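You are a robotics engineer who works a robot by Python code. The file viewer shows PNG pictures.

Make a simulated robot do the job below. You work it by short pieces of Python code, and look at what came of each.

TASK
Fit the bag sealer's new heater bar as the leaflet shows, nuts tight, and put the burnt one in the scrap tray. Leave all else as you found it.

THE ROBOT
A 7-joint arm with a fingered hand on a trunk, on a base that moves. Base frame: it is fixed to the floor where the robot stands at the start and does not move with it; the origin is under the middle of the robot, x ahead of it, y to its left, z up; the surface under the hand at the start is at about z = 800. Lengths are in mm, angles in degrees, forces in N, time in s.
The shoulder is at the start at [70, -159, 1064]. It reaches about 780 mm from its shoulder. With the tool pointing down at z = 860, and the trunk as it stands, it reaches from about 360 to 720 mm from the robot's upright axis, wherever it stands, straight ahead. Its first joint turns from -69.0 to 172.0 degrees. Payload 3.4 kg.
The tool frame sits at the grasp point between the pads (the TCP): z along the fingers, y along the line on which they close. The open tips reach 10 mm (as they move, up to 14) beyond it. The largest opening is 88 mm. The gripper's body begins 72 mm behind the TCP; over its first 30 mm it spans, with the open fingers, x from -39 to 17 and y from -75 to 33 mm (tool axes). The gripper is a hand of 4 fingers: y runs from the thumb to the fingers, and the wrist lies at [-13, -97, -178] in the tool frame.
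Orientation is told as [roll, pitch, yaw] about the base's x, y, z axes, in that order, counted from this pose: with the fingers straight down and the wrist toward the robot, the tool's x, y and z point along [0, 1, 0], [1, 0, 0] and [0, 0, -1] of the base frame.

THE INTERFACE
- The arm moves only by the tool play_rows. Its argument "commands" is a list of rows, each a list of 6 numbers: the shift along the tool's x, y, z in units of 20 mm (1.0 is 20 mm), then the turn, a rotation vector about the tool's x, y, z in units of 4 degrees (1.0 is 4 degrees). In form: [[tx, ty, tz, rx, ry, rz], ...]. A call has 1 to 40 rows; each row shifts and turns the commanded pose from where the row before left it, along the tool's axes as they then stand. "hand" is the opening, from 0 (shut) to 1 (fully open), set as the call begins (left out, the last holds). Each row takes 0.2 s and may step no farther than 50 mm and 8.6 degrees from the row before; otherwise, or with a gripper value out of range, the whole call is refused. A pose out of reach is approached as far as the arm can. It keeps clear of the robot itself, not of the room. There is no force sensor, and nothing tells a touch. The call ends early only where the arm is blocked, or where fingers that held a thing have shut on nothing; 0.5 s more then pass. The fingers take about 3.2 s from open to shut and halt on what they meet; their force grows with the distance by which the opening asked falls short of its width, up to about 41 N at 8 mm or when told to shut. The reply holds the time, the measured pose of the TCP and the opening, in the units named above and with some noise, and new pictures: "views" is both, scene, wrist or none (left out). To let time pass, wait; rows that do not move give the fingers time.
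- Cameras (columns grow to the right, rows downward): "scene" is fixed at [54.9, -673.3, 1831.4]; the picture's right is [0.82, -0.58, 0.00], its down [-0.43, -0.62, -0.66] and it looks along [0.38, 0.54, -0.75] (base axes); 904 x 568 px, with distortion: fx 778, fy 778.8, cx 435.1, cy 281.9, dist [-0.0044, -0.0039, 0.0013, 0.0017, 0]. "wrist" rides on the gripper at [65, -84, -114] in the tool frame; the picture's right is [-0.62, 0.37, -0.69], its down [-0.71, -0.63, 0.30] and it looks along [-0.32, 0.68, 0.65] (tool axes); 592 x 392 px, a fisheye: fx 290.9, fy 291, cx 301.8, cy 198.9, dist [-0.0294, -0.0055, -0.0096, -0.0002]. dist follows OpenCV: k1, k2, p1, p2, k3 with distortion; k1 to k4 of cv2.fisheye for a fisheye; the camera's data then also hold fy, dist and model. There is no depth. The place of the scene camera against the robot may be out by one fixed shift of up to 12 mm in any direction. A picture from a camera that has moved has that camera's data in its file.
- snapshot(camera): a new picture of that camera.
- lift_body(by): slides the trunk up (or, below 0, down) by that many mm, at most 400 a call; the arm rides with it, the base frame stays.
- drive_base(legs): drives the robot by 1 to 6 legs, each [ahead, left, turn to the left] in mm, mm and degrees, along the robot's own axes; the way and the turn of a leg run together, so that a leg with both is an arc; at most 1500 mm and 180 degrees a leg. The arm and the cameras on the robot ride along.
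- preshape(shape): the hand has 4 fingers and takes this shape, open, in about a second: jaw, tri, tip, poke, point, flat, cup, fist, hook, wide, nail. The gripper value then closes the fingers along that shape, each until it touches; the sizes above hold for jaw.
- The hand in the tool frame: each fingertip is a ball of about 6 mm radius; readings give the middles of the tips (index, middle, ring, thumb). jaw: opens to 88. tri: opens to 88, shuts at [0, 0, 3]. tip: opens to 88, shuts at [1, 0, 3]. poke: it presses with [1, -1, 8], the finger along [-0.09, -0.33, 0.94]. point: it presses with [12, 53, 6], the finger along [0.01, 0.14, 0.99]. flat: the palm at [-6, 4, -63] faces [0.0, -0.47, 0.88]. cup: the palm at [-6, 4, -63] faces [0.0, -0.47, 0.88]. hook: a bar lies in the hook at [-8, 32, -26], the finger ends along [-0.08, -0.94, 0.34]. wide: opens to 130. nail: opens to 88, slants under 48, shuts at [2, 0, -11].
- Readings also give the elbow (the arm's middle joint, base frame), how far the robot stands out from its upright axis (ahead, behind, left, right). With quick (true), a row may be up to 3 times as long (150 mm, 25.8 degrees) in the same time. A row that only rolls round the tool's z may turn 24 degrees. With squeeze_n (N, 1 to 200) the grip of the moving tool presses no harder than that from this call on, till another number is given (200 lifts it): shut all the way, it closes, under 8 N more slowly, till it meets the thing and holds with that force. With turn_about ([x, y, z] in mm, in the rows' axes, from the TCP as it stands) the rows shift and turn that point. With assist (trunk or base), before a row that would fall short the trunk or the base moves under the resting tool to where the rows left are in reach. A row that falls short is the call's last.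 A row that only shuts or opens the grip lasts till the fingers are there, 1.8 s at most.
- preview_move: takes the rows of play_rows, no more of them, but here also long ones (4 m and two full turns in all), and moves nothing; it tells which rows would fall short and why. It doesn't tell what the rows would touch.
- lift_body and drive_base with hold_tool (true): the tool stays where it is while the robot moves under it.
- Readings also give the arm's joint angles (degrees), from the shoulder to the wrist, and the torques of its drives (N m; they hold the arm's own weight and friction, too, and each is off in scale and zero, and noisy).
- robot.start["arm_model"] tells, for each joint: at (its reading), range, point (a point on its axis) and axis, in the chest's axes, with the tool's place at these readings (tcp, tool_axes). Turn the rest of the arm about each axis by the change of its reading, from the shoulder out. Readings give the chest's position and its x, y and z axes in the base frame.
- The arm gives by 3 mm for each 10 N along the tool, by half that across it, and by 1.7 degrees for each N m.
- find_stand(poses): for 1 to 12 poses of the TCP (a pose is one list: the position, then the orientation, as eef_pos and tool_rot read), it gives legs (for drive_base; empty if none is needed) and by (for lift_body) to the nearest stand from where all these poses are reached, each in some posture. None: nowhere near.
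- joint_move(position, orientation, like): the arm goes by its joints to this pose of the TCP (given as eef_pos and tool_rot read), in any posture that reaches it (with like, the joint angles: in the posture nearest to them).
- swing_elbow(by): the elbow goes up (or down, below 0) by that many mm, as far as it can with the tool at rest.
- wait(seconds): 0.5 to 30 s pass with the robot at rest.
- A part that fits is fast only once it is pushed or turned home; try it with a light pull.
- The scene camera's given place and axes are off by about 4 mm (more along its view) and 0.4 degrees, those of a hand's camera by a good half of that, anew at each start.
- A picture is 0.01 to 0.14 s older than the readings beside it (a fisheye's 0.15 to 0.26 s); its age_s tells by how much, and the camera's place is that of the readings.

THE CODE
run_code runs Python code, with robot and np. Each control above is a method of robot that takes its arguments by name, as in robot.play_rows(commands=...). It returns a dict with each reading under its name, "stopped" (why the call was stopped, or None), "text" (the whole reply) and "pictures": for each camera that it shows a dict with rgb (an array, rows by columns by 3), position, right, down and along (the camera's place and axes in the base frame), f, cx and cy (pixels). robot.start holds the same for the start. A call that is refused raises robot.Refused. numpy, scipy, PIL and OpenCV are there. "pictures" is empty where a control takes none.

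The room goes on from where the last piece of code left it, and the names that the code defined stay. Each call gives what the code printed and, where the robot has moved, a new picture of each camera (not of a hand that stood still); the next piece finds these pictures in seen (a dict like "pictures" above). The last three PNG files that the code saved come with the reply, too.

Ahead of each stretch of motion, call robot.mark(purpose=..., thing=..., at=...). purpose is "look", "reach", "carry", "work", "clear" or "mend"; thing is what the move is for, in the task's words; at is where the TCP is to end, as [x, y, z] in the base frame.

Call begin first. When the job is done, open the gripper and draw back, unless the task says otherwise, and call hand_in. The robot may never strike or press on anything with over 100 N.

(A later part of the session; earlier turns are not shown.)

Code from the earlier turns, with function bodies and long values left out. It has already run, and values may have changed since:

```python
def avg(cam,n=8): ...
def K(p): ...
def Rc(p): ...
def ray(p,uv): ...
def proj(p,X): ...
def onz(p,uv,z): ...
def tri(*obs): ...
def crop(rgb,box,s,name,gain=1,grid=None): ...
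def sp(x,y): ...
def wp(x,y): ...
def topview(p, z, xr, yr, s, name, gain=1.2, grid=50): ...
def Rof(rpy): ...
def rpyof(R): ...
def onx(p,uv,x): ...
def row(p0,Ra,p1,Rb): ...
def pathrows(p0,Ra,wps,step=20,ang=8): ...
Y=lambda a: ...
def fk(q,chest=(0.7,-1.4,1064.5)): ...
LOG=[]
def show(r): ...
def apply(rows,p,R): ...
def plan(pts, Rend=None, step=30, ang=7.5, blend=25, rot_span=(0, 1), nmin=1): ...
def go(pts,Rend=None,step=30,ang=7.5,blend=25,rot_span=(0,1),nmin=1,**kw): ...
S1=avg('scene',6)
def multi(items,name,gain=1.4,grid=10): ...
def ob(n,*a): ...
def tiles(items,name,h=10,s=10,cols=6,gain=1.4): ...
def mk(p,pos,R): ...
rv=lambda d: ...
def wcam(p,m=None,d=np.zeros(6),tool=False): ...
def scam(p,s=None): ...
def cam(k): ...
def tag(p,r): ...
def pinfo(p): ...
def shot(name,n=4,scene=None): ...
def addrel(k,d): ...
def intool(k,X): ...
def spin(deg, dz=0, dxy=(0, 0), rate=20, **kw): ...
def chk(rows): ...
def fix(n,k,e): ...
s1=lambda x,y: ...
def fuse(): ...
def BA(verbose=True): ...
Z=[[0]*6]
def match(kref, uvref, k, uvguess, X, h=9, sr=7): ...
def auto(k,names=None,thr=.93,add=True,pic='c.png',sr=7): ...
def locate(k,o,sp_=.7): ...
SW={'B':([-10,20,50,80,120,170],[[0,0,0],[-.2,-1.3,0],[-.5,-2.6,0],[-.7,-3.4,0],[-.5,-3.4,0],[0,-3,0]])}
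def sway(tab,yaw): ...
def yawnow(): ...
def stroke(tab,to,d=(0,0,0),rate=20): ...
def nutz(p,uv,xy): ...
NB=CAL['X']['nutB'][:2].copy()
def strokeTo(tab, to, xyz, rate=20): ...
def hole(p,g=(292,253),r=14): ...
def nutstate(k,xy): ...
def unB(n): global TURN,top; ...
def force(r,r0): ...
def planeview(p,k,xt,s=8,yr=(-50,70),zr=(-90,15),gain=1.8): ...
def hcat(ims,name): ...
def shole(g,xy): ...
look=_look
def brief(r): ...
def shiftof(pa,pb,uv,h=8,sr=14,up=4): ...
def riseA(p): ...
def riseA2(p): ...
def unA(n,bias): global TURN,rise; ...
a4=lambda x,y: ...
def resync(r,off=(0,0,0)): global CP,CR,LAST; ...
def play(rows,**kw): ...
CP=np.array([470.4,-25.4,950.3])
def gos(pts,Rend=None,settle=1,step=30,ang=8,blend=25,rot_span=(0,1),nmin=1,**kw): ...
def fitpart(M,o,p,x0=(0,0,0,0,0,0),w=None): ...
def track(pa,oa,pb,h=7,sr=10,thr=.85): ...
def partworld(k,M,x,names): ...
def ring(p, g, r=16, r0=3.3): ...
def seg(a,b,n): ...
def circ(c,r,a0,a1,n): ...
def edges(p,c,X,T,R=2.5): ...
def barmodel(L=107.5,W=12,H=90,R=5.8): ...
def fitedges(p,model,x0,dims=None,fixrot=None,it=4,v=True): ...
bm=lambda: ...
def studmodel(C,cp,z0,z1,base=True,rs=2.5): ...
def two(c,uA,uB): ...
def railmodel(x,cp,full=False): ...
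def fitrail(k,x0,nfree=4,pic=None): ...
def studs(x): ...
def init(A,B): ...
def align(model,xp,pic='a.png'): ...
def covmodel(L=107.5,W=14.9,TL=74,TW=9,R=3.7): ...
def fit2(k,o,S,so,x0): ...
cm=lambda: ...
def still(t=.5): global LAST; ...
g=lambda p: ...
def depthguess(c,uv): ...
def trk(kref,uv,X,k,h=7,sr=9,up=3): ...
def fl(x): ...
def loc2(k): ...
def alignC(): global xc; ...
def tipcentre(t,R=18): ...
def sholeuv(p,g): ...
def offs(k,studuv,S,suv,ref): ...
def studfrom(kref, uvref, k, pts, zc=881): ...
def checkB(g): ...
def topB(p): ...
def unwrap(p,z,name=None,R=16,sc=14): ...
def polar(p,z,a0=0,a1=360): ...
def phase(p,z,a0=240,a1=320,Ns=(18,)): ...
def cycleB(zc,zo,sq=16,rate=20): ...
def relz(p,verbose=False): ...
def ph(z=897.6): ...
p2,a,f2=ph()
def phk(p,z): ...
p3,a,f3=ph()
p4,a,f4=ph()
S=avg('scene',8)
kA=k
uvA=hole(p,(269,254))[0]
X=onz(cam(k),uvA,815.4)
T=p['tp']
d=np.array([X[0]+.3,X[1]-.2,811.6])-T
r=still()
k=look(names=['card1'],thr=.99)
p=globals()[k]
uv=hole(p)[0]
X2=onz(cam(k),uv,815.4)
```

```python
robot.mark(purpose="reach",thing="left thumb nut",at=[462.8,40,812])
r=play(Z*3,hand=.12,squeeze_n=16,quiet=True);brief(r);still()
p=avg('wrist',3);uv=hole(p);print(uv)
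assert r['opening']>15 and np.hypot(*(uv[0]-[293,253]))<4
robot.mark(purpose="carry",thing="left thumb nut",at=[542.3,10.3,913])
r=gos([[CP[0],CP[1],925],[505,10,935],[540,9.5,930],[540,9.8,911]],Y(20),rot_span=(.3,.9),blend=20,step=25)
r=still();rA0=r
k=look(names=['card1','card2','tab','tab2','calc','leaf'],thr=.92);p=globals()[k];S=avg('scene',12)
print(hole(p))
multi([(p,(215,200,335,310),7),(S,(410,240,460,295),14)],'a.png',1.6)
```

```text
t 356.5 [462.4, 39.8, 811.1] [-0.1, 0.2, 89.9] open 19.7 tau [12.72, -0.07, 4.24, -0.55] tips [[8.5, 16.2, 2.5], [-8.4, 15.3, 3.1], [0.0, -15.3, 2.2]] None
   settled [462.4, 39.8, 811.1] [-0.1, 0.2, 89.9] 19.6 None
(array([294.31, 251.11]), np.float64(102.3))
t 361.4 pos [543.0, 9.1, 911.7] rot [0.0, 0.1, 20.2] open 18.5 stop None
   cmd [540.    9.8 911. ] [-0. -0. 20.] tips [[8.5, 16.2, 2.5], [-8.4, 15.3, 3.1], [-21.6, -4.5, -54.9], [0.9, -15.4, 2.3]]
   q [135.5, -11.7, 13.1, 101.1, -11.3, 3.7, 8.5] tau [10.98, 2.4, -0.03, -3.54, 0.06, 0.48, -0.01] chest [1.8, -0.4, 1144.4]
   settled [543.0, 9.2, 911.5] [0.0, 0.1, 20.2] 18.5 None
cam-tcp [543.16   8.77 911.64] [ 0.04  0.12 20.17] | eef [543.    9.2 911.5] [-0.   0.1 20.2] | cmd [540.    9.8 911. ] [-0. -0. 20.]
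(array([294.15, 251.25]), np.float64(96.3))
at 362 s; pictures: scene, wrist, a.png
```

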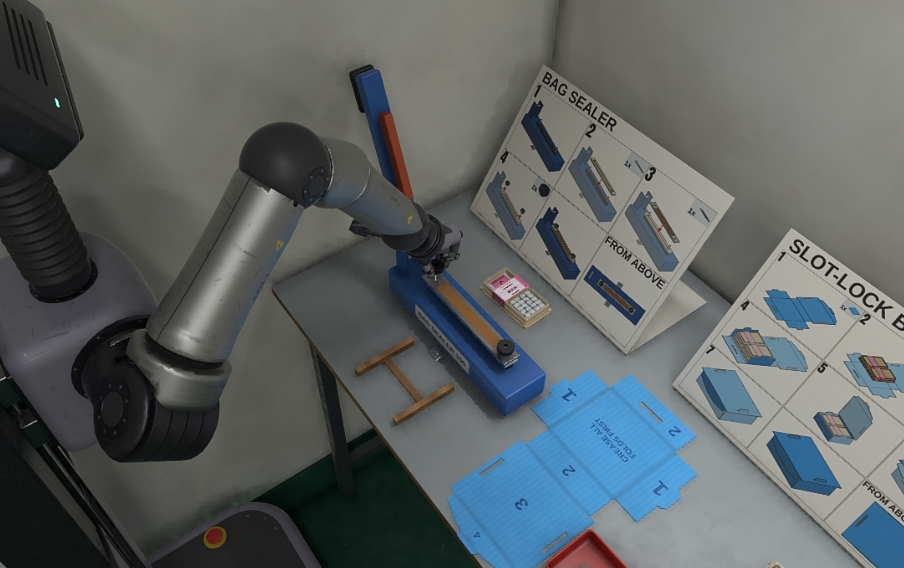

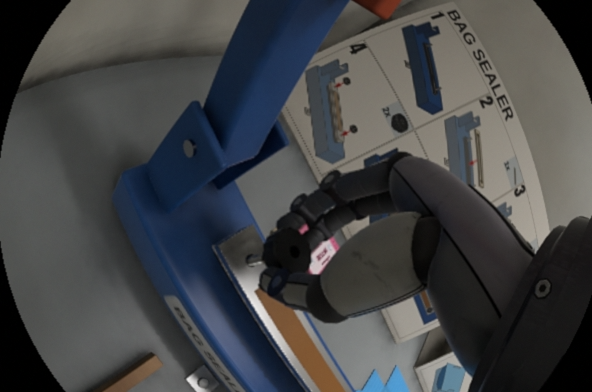

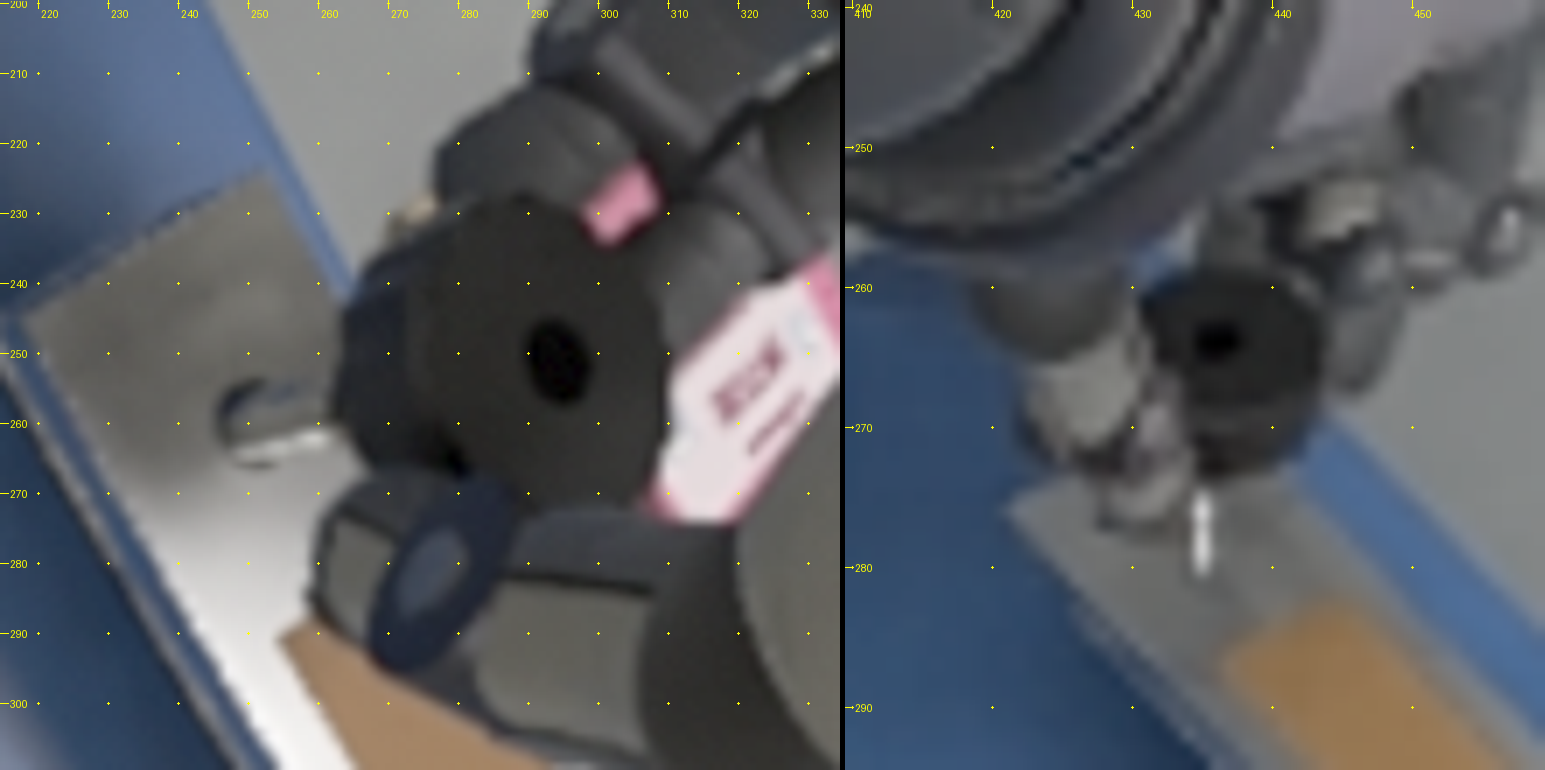

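```python
kA1=k
for s in ('S0','S1'): print(sholeuv(globals()[s],(435,272)))
REFA=onz(scam(S),np.array([435.1,271.7]),897.4)[:2];print(REFA)
su=sholeuv(S,(436,264));print(su)
e=offs(k,np.array([256,259.4]),S,su,REFA)
print(onz(cam(k),np.array([250.5,260.]),882))
multi([(p,(240,245,270,275),24),(S1,(423,260,448,285),22)],'a.png',1.6)
```

```text
[435.19 271.55]
[432.11 275.69]
[542.15  10.41]
[436.16 263.92]
wrist side [0.31 0.95] -0.81 scene side [-0.82  0.58] -1.72 nut-stud [ 1.22 -1.25] tri (array([543.9,   9.5, 916.2]), array([0.5, 0.5]))
[542.12  11.69 882.  ]
at 362 s; pictures: a.png
```

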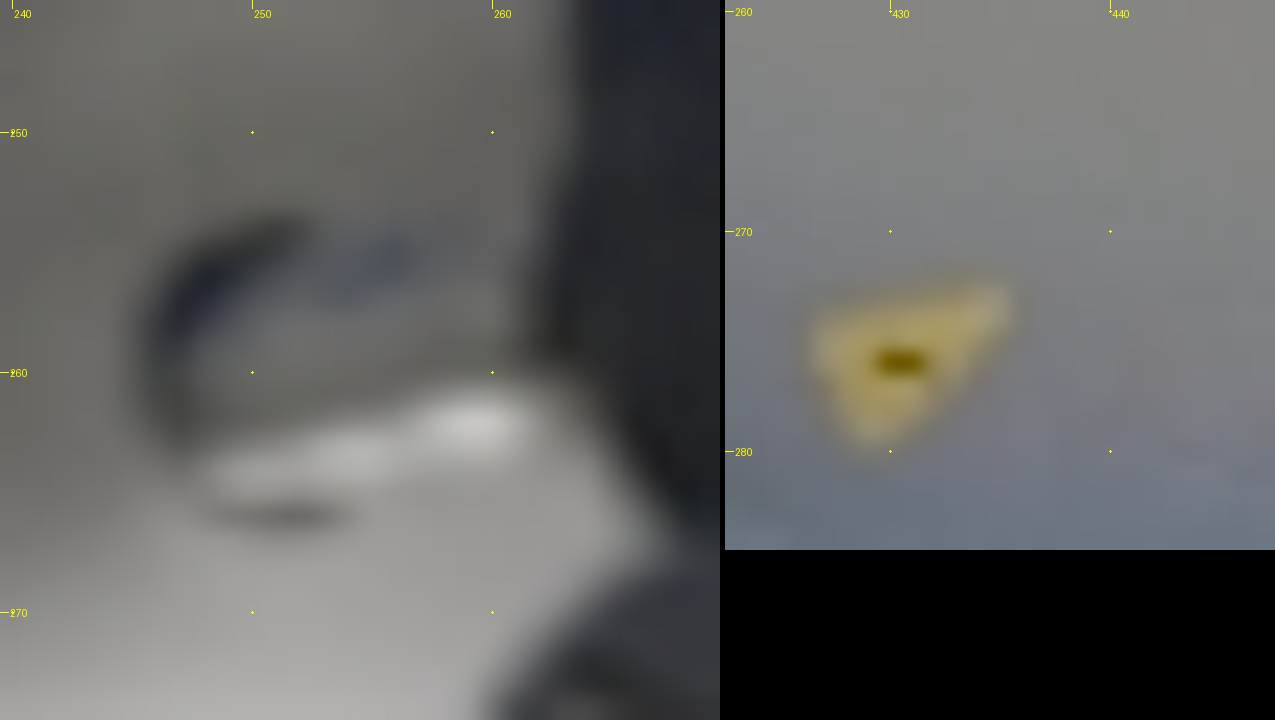

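```python
def checkA(g):
    k=look(names=['card1'],thr=.99);p=globals()[k];S=avg('scene',12)
    su=studfrom(kA1,(251,260.3),k,[(218,246),(253,224)],882);print(su,hole(p))
    e=offs(k,su,S,sholeuv(S,g),REFA)
    multi([(p,(215,200,335,310),7),(S,(410,240,460,295),14)],'a.png',1.7);return e
robot.mark(purpose="carry",thing="left thumb nut",at=[542.3,10.3,906])
r=gos([CP+[-.8,1.0,-6.3]],step=4);r=still();brief(r);rA1=r
e=checkA((435,267))
```

```text
t 362.8 pos [542.6, 10.3, 905.3] rot [0.0, 0.1, 20.2] open 18.5 stop None
   cmd [539.2  10.8 904.7] [-0. -0. 20.] tips [[7.5, 16.5, 3.5], [-8.4, 15.3, 3.1], [-21.6, -4.5, -54.9], [0.9, -15.4, 2.3]]
   q [134.6, -12.4, 12.9, 100.8, -11.0, 4.4, 8.7] tau [11.58, 2.21, 0.09, -3.14, 0.08, 0.44, -0.02] chest [1.9, -0.5, 1144.4]
   settled [542.5, 10.4, 905.3] [0.0, 0.1, 20.2] 18.7 None
t 363.3 [542.5, 10.4, 905.3] [0.0, 0.1, 20.2] open 18.7 tau [11.84, 2.44, -0.06, -3.1] tips [[6.9, 14.6, 3.3], [-8.4, 15.3, 3.1], [0.2, -16.4, 1.6]] None
cam-tcp [542.96  10.38 905.85] [ 0.14  0.1  20.24] | eef [542.5  10.4 905.3] [-0.   0.1 20.2] | cmd [539.2  10.8 904.7] [-0. -0. 20.]
corner shifts [[-0.03, -0.13, 0.0]]
[258.43 261.42] (array([294.36, 251.67]), np.float64(98.3))
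wrist side [0.32 0.95] 0.37 scene side [-0.82  0.58] -0.27 nut-stud [0.48 0.23] tri (array([543.2,  11. , 910.6]), array([0.7, 0.7]))
at 363 s; pictures: scene, wrist, a.png
```

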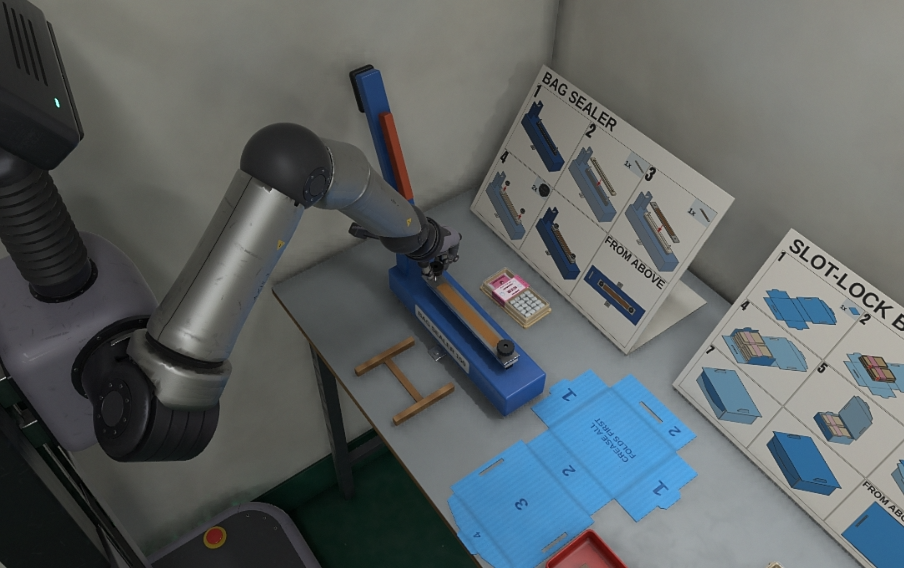

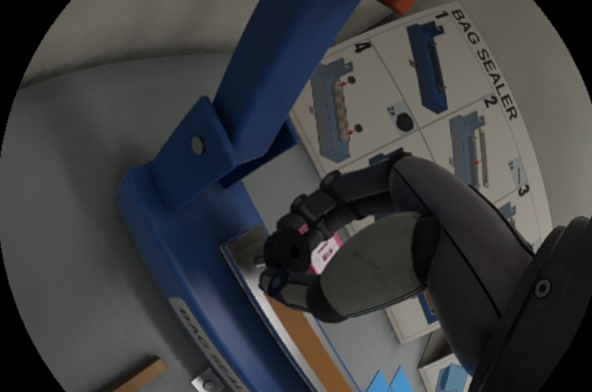

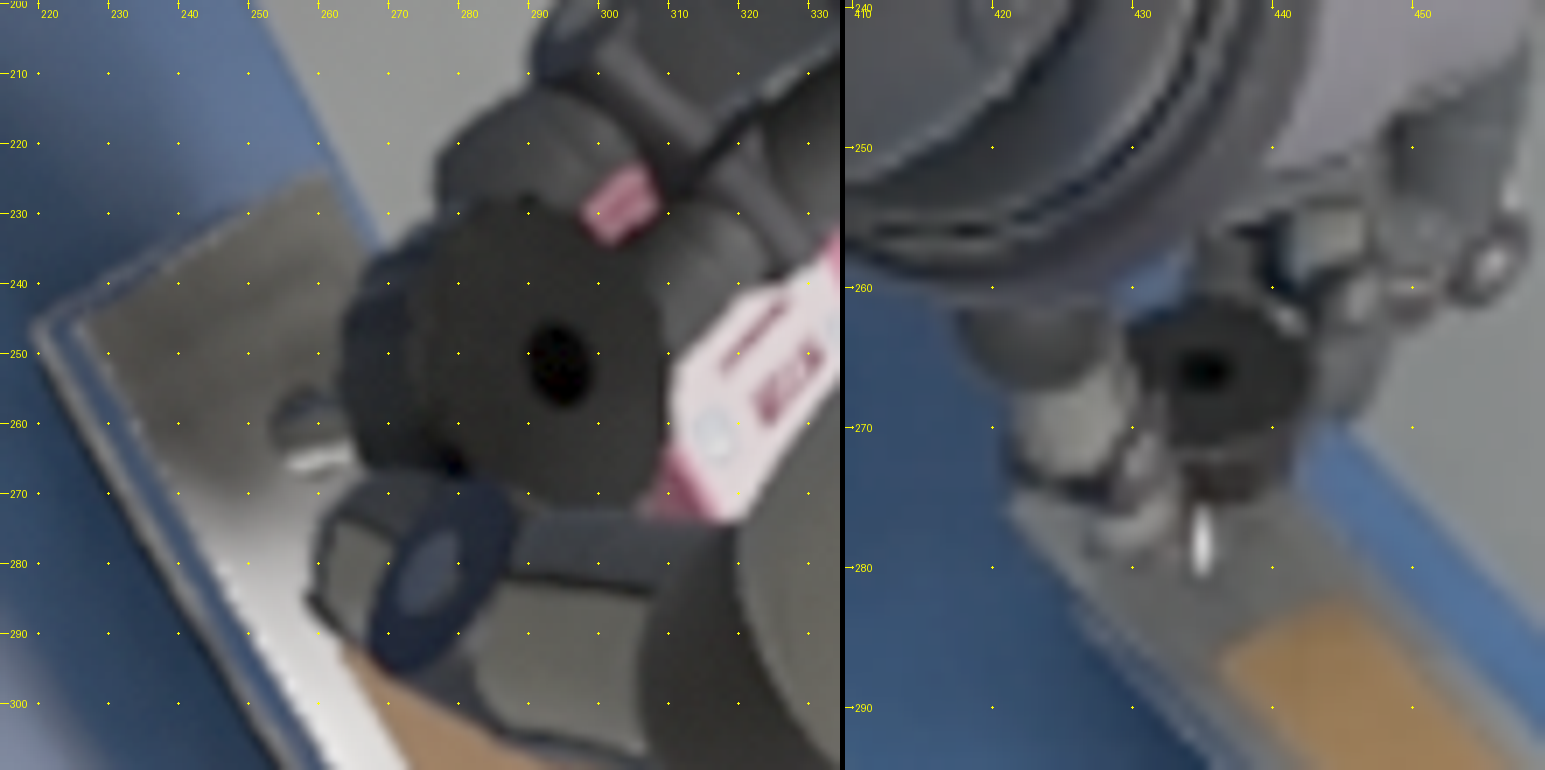

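```python
robot.mark(purpose="carry",thing="left thumb nut",at=[542.3,10.3,896])
r=gos([CP+[-.3,-.2,-6]],step=3);brief(r);f=force(r,rA1);print(f)
X=shole((435,269),REFA);p=avg('wrist',3);print(X,hole(p))
if X[2]<906 and np.hypot(*(hole(p)[0]-[294.3,251.6]))<1.5:
    r=gos([CP+[0,0,-4.5]],step=2);r=still();brief(r);print(force(r,rA1))
    print(shole((435,270),REFA))
e=checkA((435,270))
for to in (143,140,136):
    pv=robot.preview_move(commands=[[0,0,0,0,0,-(to-20)/4]]);print(to,pv['text'][:300])
```

```text
t 364.3 pos [541.2, 10.8, 900.1] rot [0.0, 0.2, 20.2] open 18.7 stop None
   cmd [538.9  10.6 898.7] [-0. -0. 20.] tips [[6.9, 14.6, 3.3], [-8.4, 15.3, 3.1], [-21.6, -4.5, -54.9], [0.2, -16.4, 1.6]]
   q [133.8, -12.8, 12.6, 100.6, -10.9, 5.1, 8.8] tau [11.26, 2.21, -0.14, -3.56, 0.07, 0.47, 0.0] chest [1.9, -0.4, 1144.4]
t 364.3 [541.2, 10.8, 900.1] [0.0, 0.2, 20.2] open 18.7 tau [11.26, 2.21, -0.14, -3.56] tips [[6.9, 14.6, 3.3], [-8.4, 15.3, 3.1], [0.2, -16.4, 1.6]] None
[-1.67 -0.5   1.92]
[541.83  10.63 905.53] (array([294.33, 251.7 ]), np.float64(96.7))
t 365.3 pos [541.4, 10.3, 895.6] rot [0.0, 0.0, 20.2] open 18.7 stop None
   cmd [538.9  10.6 894.2] [-0. -0. 20.] tips [[6.9, 14.6, 3.3], [-8.4, 15.3, 3.1], [-21.6, -4.5, -54.9], [-0.8, -15.9, 1.9]]
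   q [133.2, -13.0, 12.4, 100.6, -10.8, 5.9, 8.7] tau [10.43, 2.97, 0.16, -1.99, -0.02, 0.02, -0.05] chest [1.9, -0.3, 1144.4]
   settled [541.3, 10.2, 895.6] [0.0, 0.1, 20.2] 18.7 None
t 365.8 [541.3, 10.2, 895.6] [0.0, 0.1, 20.2] open 18.7 tau [10.29, 2.56, 0.12, -1.83] tips [[6.9, 14.6, 3.3], [-8.4, 15.3, 3.1], [-0.8, -15.4, 2.0]] None
[2.25 0.51 1.72]
[542.12  10.43 900.84]
cam-tcp [541.39  10.12 896.19] [ 0.02 -0.07 20.17] | eef [541.3  10.2 895.6] [-0.   0.1 20.2] | cmd [538.9  10.6 894.2] [-0. -0. 20.]
corner shifts [[-2.84, 0.31, 0.0]]
[266.62 258.91] (array([295.17, 252.12]), np.float64(94.1))
wrist side [0.31 0.95] -0.24 scene side [-0.82  0.58] 0.06 nut-stud [-0.2  -0.18] tri (array([542.2,  10.4, 901.3]), array([0.3, 0.3]))
143 every row is in reach
fingertips at the last pose, as now bent (base frame): [[525.0, 14.0, 892.0], [534.0, 26.0, 892.0], [557.0, 25.0, 950.0], [554.0, 2.0, 893.0]]
140 every row is in reach
fingertips at the last pose, as now bent (base frame): [[525.0, 15.0, 892.0], [535.0, 26.0, 892.0], [558.0, 24.0, 950.0], [553.0, 2.0, 893.0]]
136 every row is in reach
fingertips at the last pose, as now bent (base frame): [[526.0, 16.0, 892.0], [536.0, 27.0, 892.0], [559.0, 23.0, 950.0], [553.0, 1.0, 893.0]]
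at 366 s; pictures: scene, wrist, a.png
```

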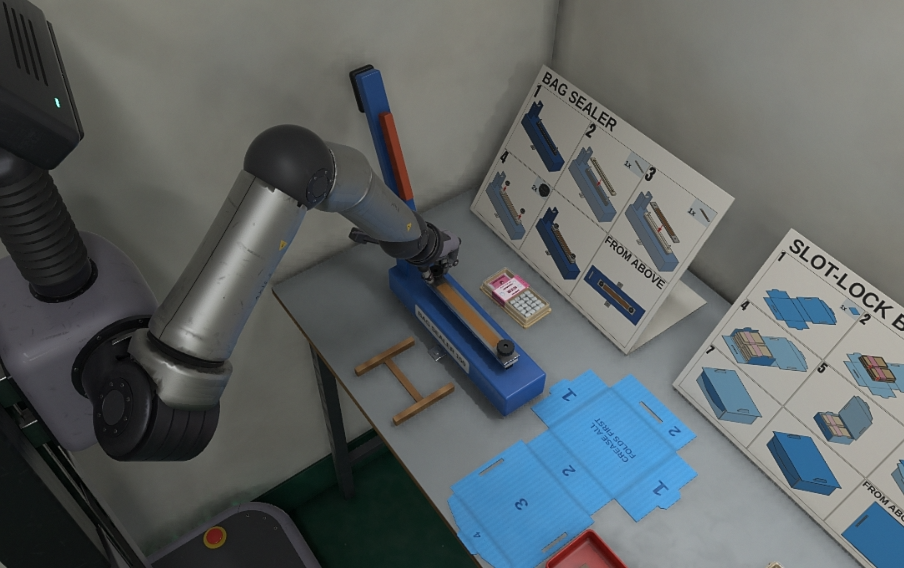

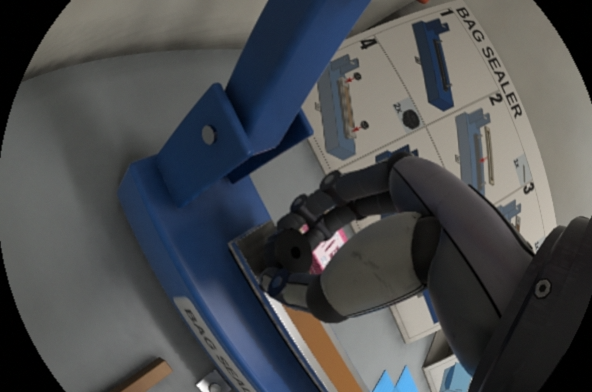

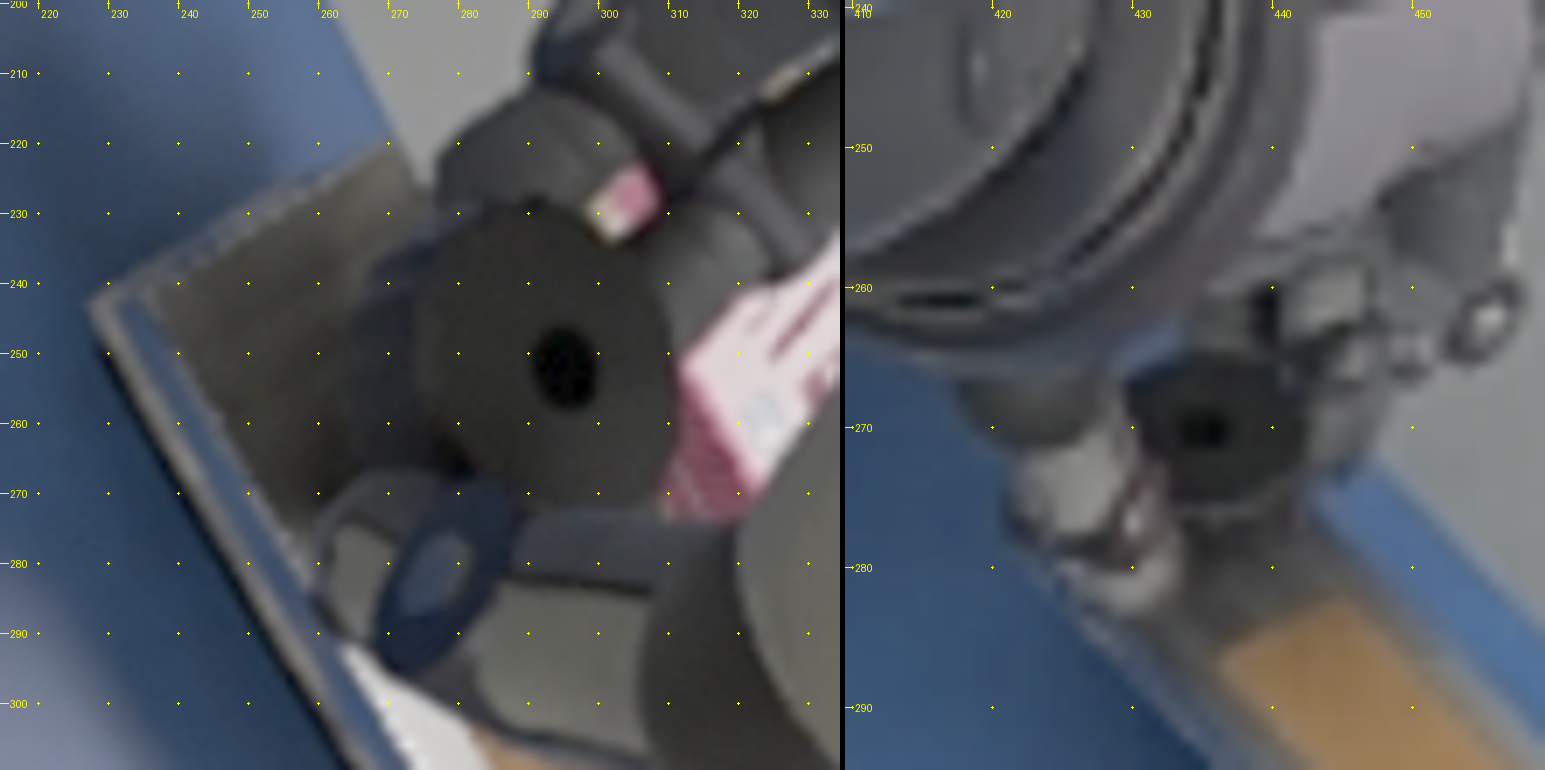

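```python
SW['A2']=([-20,20,90,150],[[2.8,-.5,0],[2.9,-.2,0],[2.2,.3,0],[2.4,.3,0]])
SW['A2b']=([-20,20,60,90,120,150],[[2.8,-.5,0],[2.9,0,0],[2.5,2,-2],[2.2,2.2,-3],[2.3,1.8,-2],[2.4,.3,0]])
p,a,f=ph(901);print(a,f)
robot.mark(purpose="work",thing="left thumb nut",at=[542.2,10.4,895])
r=play(strokeTo('A2',-15,[REFA[0],REFA[1],892],9));r=still();brief(r)
p,a,f=ph(901);print(a,f,hole(p),riseA(p));PA=[p];S=avg('scene',12);print(shole((435,270),REFA))
multi([(p,(215,200,335,310),7),(S,(410,240,460,295),14)],'a.png',1.7)
```

```text
0.141 -4.9
t 368.6 pos [541.6, 10.9, 895.2] rot [0.1, 0.0, -14.9] open 19.0 stop None
   cmd [539.3  10.9 892. ] [ -0.  -0. -15.] tips [[6.9, 14.6, 3.3], [-8.4, 15.3, 3.1], [-21.6, -4.5, -54.9], [0.1, -16.1, 1.9]]
   q [127.5, -6.6, 28.1, 96.9, 84.9, 36.8, -63.3] tau [7.84, 1.27, 1.67, -1.0, 0.43, -0.08, -0.02] chest [1.5, -0.5, 1144.8]
   settled [541.6, 11.0, 895.2] [0.2, 0.1, -15.2] 19.0 None
t 369.1 [541.6, 11.0, 895.2] [0.2, 0.1, -15.2] open 19.0 tau [8.21, 1.44, 1.46, -0.68] tips [[6.9, 14.6, 3.3], [-8.4, 15.3, 3.1], [0.1, -16.1, 1.9]] None
0.384 -0.2 (array([295.74, 251.55]), np.float64(94.3)) 10.942040113610501
[538.63  12.86 909.08]
at 369 s; pictures: scene, wrist, a.png
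```

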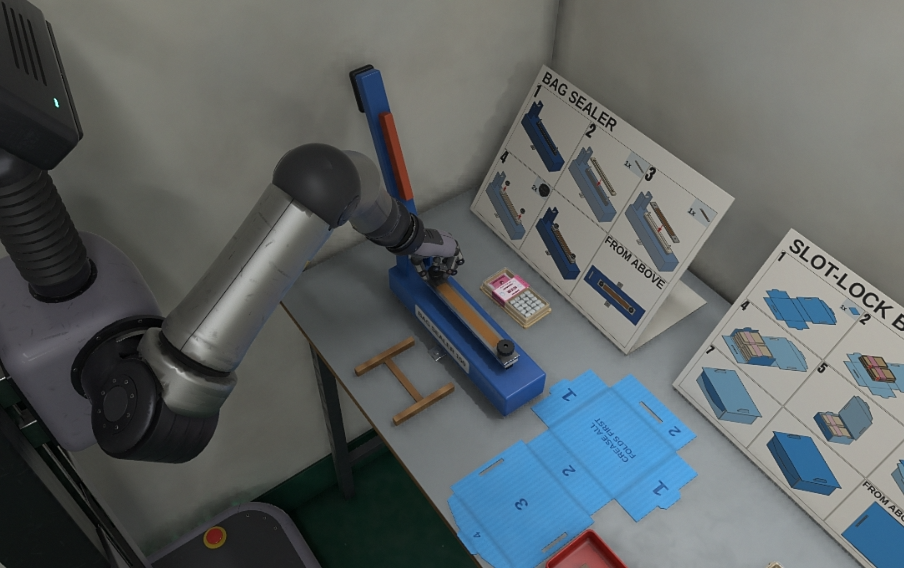

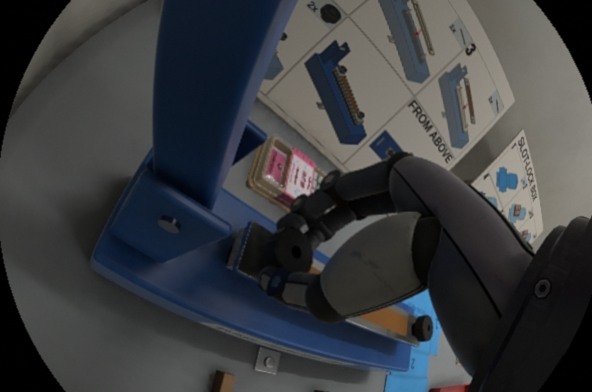

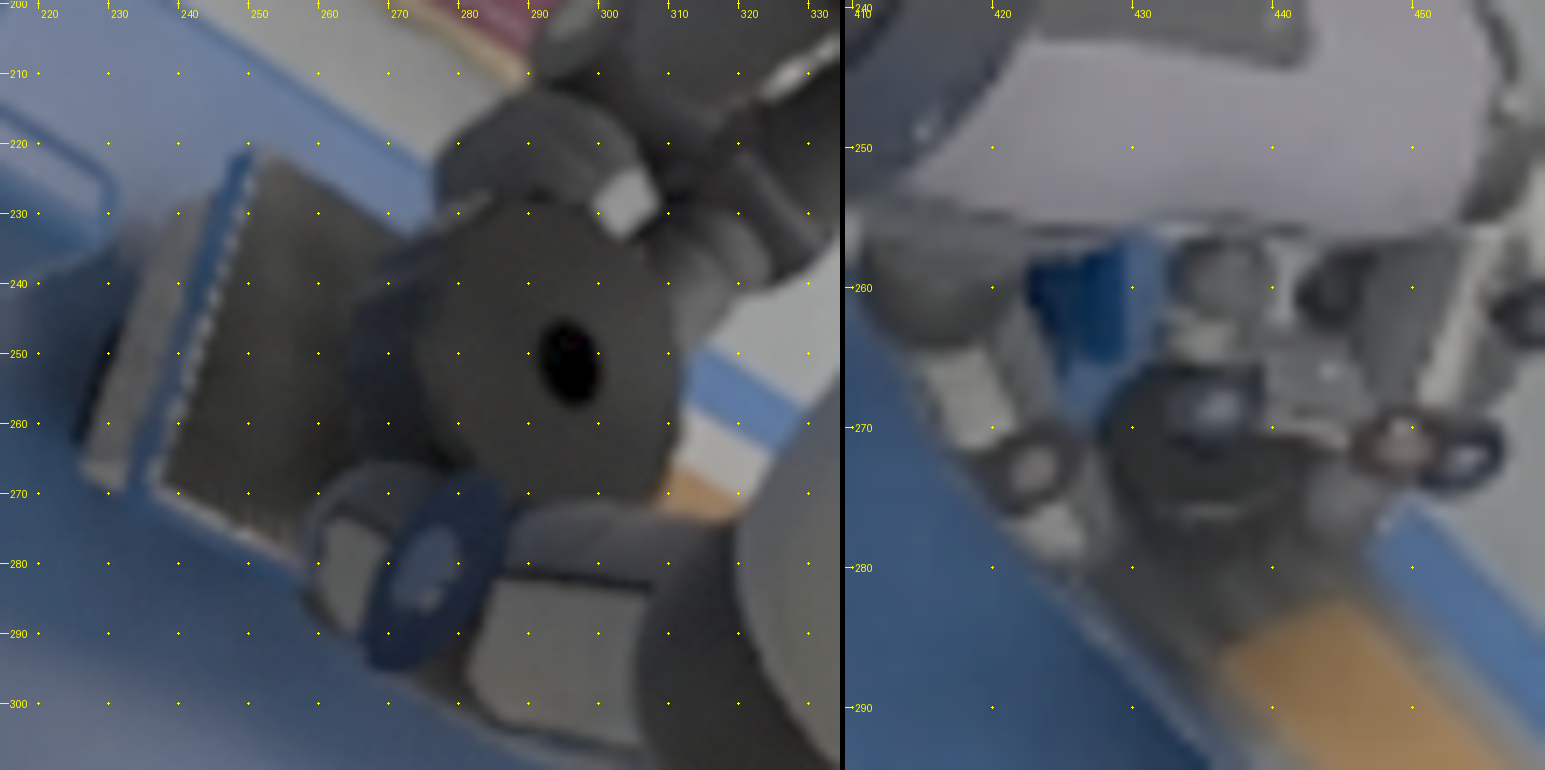

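```python
for l in LOG:
    if 85<l['clock']<150: print(l['clock'],l['eef_pos'],l['CP'].round(1),l['tool_rot'][2],l['opening'],l['joint angles'])
multi([(W29,(0,0,592,392),1.5),(W32,(0,0,592,392),1.5)],'a.png',1.6)
```

```text
86.8 [541.7, 6.2, 915.8] [540.8   8.4 915. ] 25.1 37.7 [144.2, 1.3, 22.0, 101.4, -36.9, -10.6, 22.2]
89.7 [542.4, 7.8, 892.2] [540.9   9.8 891. ] -14.8 34.0 [136.4, 0.0, 34.1, 98.8, -84.6, -42.5, 102.3]
90.8 [540.5, 10.5, 892.2] [540.5  12.5 891. ] -14.8 17.8 [136.4, -0.4, 34.3, 98.7, -84.3, -42.6, 102.5]
92.9 [542.1, 9.9, 893.0] [541.   11.6 891.3] 64.9 16.4 [110.3, 31.6, 62.7, 88.6, -58.1, -39.9, -22.2]
94.6 [543.1, 9.6, 892.3] [539.8  11.4 892. ] 142.7 16.1 [93.7, 2.1, 78.5, 28.6, -44.6, -103.7, -113.3]
98.6 [542.7, 11.0, 894.0] [540.8  12.4 891.3] -15.1 34.8 [137.0, -1.4, 33.2, 98.1, -82.3, -41.6, 101.5]
102.1 [541.5, 9.4, 893.6] [539.   11.4 893.4] 142.8 15.6 [93.7, 2.6, 79.2, 29.5, -45.0, -103.8, -113.0]
105.7 [541.7, 9.8, 891.6] [540.4  12.2 891.4] -15.4 32.8 [139.5, -5.8, 29.4, 98.5, -77.9, -37.0, 101.5]
109.4 [541.3, 7.7, 892.9] [539.   11.4 893.9] 143.0 16.0 [93.8, 2.9, 79.0, 29.8, -44.8, -103.7, -113.1]
113.0 [542.1, 11.6, 894.7] [540.4  12.2 891.8] -15.1 33.1 [141.8, -9.6, 25.9, 98.4, -71.6, -32.7, 98.6]
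116.8 [542.1, 8.5, 896.1] [539.   11.4 894.3] 143.0 15.0 [93.7, 1.7, 78.2, 27.5, -44.1, -104.6, -113.9]
120.3 [542.8, 11.3, 893.8] [540.4  12.2 892.3] -15.1 34.0 [142.8, -11.8, 24.2, 98.1, -67.6, -30.7, 96.3]
123.8 [542.7, 8.5, 894.5] [539.   11.4 894.8] 142.6 16.5 [93.7, 2.5, 78.8, 29.1, -44.7, -103.9, -113.2]
127.5 [542.1, 12.5, 895.1] [540.4  12.2 892.7] -15.1 33.1 [143.0, -12.4, 23.8, 98.2, -67.1, -30.3, 96.3]
131.2 [541.3, 8.5, 895.9] [539.   11.9 896.1] 142.9 15.1 [94.0, 2.4, 78.1, 29.2, -44.1, -103.8, -113.3]
134.9 [542.5, 10.4, 894.5] [540.2  11.2 892.9] -15.0 33.7 [143.9, -13.4, 22.8, 98.7, -65.6, -28.8, 95.7]
138.7 [543.7, 9.8, 896.7] [539.   11.9 896.5] 142.8 15.9 [94.2, 1.7, 77.8, 27.9, -43.7, -104.4, -113.4]
142.3 [541.3, 8.9, 895.4] [540.2  11.2 893.4] -15.1 32.1 [143.5, -12.3, 23.7, 98.7, -67.2, -30.0, 96.6]
146.0 [542.4, 8.5, 897.0] [539.   11.9 897. ] 142.9 14.8 [93.8, 1.5, 78.8, 27.3, -44.6, -104.9, -113.7]
149.6 [542.5, 10.3, 897.7] [540.2  11.2 893.8] -15.1 32.6 [143.8, -12.8, 23.1, 98.7, -66.0, -29.1, 95.8]
at 369 s; pictures: a.png
```

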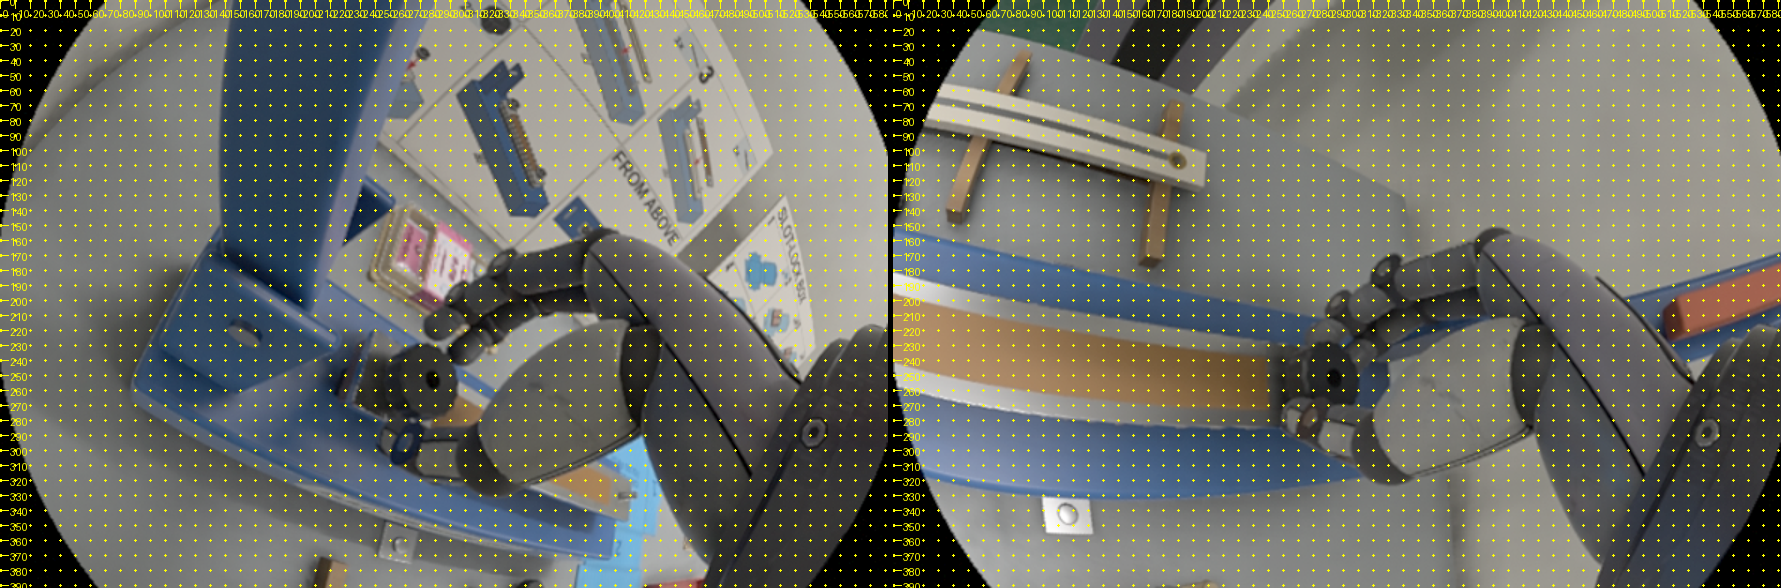

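```python
robot.mark(purpose="work",thing="left thumb nut",at=[542.2,10.4,895])
r=play(Z*2+strokeTo('A2b',141,[REFA[0],REFA[1],893.5],16),hand=34.5/88);r=still();brief(r)
p,a,f=ph(901);print(a,f,hole(p),riseA2(p));PA2=[p]
print(nutz(wcam(p,d=np.zeros(6)),hole(p)[0],REFA))
multi([(p,(215,200,335,310),7),(W32,(215,200,335,310),7)],'a.png',1.7)
```

```text
t 373.5 pos [542.5, 10.3, 896.7] rot [0.1, -0.2, 141.1] open 34.2 stop None
   cmd [539.8   9.7 894.1] [  0.   0. 141.] tips [[7.7, 22.8, 3.1], [-7.1, 23.1, 3.1], [-21.9, -6.4, -47.8], [0.6, -23.9, 2.8]]
   q [94.2, -8.3, 19.1, 23.2, 10.0, -95.1, -128.7] tau [14.53, 0.01, 0.88, -3.97, 0.29, -0.36, 0.03] chest [2.3, -0.4, 1144.6]
   settled [542.4, 10.3, 896.5] [0.1, -0.2, 141.0] 34.2 None
t 374.0 [542.4, 10.3, 896.5] [0.1, -0.2, 141.0] open 34.2 tau [15.43, 0.77, 0.88, -3.47] tips [[7.7, 22.8, 3.1], [-7.1, 23.1, 3.1], [0.6, -23.9, 2.8]] None
0.256 0.0 (array([295.41, 252.98]), np.float64(101.3)) (np.float64(2.69), array([-1.5 ,  2.75]), array([-0.75,  1.75]), 0.96, 0.95)
[543.15  10.63 903.44]
at 374 s; pictures: scene, wrist, a.png
```

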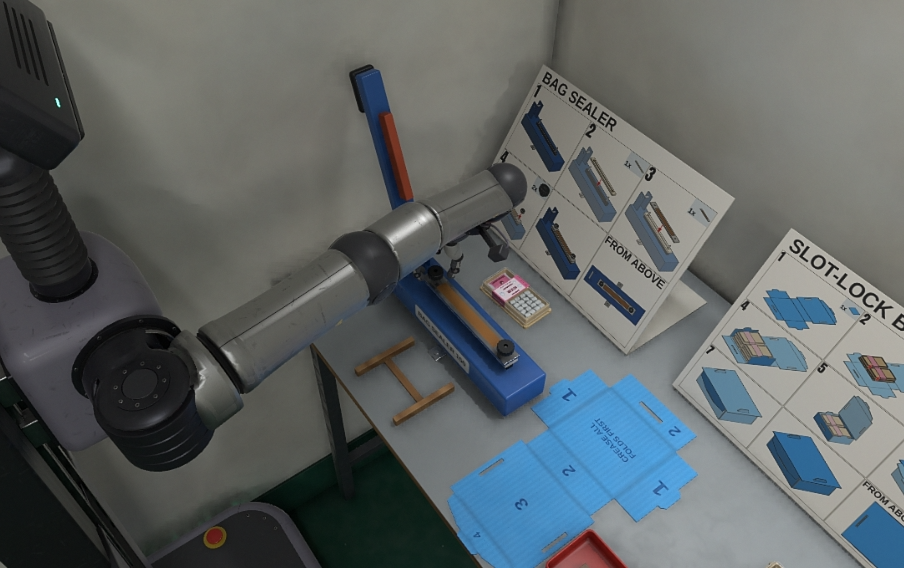

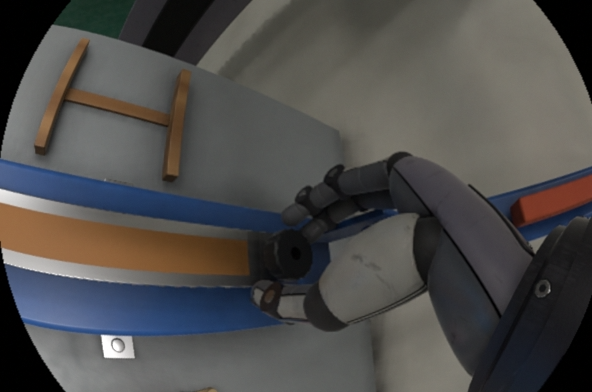

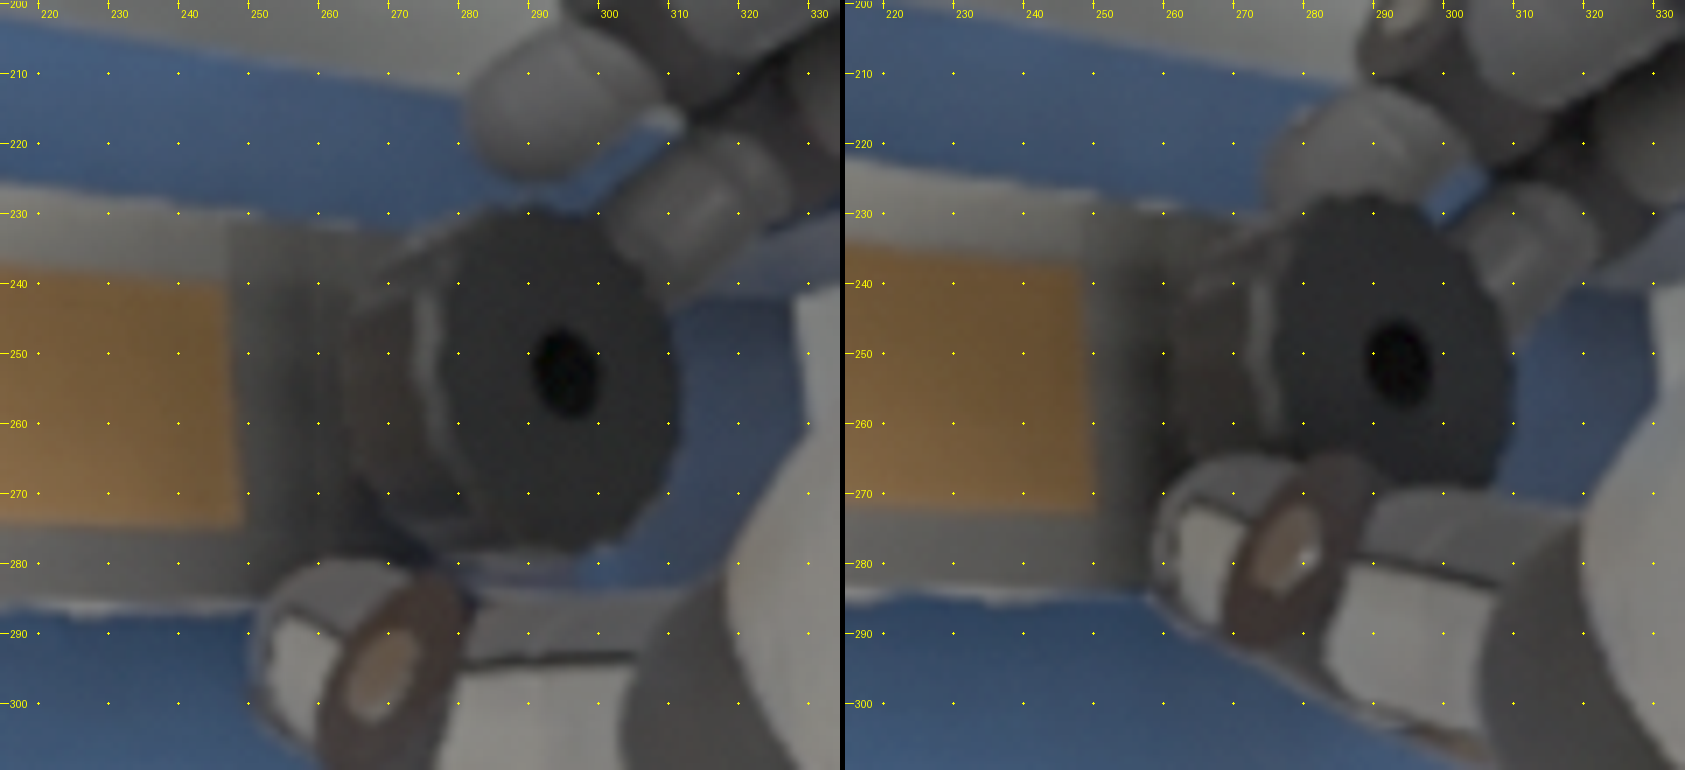

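```python
print(shole((435,270),REFA))
SW['A2b']=([-20,20,60,90,120,143],[[2.8,-.5,0],[2.9,0,0],[2.5,2,-2],[2.2,2.2,-3],[2.3,1.8,-2],[2.1,.3,0]])
def cycleA(zc,zo,sq=16,rate=18,to=-15):
    robot.mark(purpose="work",thing="left thumb nut",at=[542.2,10.4,zc+2])
    r=play(Z*2+strokeTo('A2',to,[REFA[0],REFA[1],zc],rate),hand=.12,squeeze_n=sq,quiet=True);brief(r);print('  ',r['joint angles'],r['joint torques'][4:])
    PA.append(tag(avg('wrist',2),r))
    if r['opening']<13 or r['fingertips'][3][0]<-3.5: raise Exception('stalled or slipped')
    r=play(Z+strokeTo('A2b',143,[REFA[0],REFA[1],zo],20),hand=34.5/88,quiet=True);brief(r)
    p,a,f=ph(zo+6);PA2.append(p);X=shole((435,271),REFA);print('  nut top',X,riseA2(p)[0],hole(p),a,f)
    return X[2]
t=cycleA(892.5,893)
t=cycleA(892.5,893)
S=avg('scene',12)
multi([(PA[-1],(215,200,335,310),5),(PA2[-1],(215,200,335,310),5),(S,(410,240,460,295),10)],'a.png',1.7)
```

```text
[542.19  10.38 900.89]
t 377.9 [541.9, 10.8, 893.3] [-0.1, -0.3, -15.3] open 18.5 tau [9.66, 2.05, 1.33, -2.13] tips [[7.1, 14.2, 2.4], [-8.5, 14.5, 3.3], [-1.0, -15.8, 1.8]] None
   [128.4, -8.9, 26.4, 96.6, 86.8, 35.2, -62.8] [0.15, 0.17, -0.01]
t 381.6 [543.1, 10.1, 894.3] [-0.4, -0.1, 143.1] open 34.3 tau [14.68, -0.02, 0.59, -3.87] tips [[6.7, 23.1, 2.0], [-6.2, 22.9, 3.1], [0.1, -24.0, 1.7]] None
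  nut top [542.21  10.36 900.65] 2.74 (array([297.04, 250.44]), np.float64(98.7)) 0.211 2.4
t 385.6 [540.7, 10.8, 894.3] [0.0, -0.2, -15.2] open 18.3 tau [11.96, 2.57, 1.07, -3.55] tips [[6.7, 15.3, 3.5], [-7.6, 15.1, 3.1], [0.2, -14.7, 1.7]] None
   [129.2, -10.2, 25.1, 97.1, 87.4, 33.4, -62.1] [-0.26, 0.28, 0.06]
t 389.3 [542.8, 9.6, 893.3] [0.2, 0.0, 143.0] open 34.6 tau [14.62, -0.04, 0.72, -3.79] tips [[8.1, 23.1, 3.3], [-6.8, 23.3, 3.5], [-0.1, -24.4, 2.5]] None
  nut top [542.2   10.37 900.26] 2.34 (array([296.29, 251.35]), np.float64(99.1)) 0.215 5.7
at 389 s; pictures: scene, wrist, a.png
```

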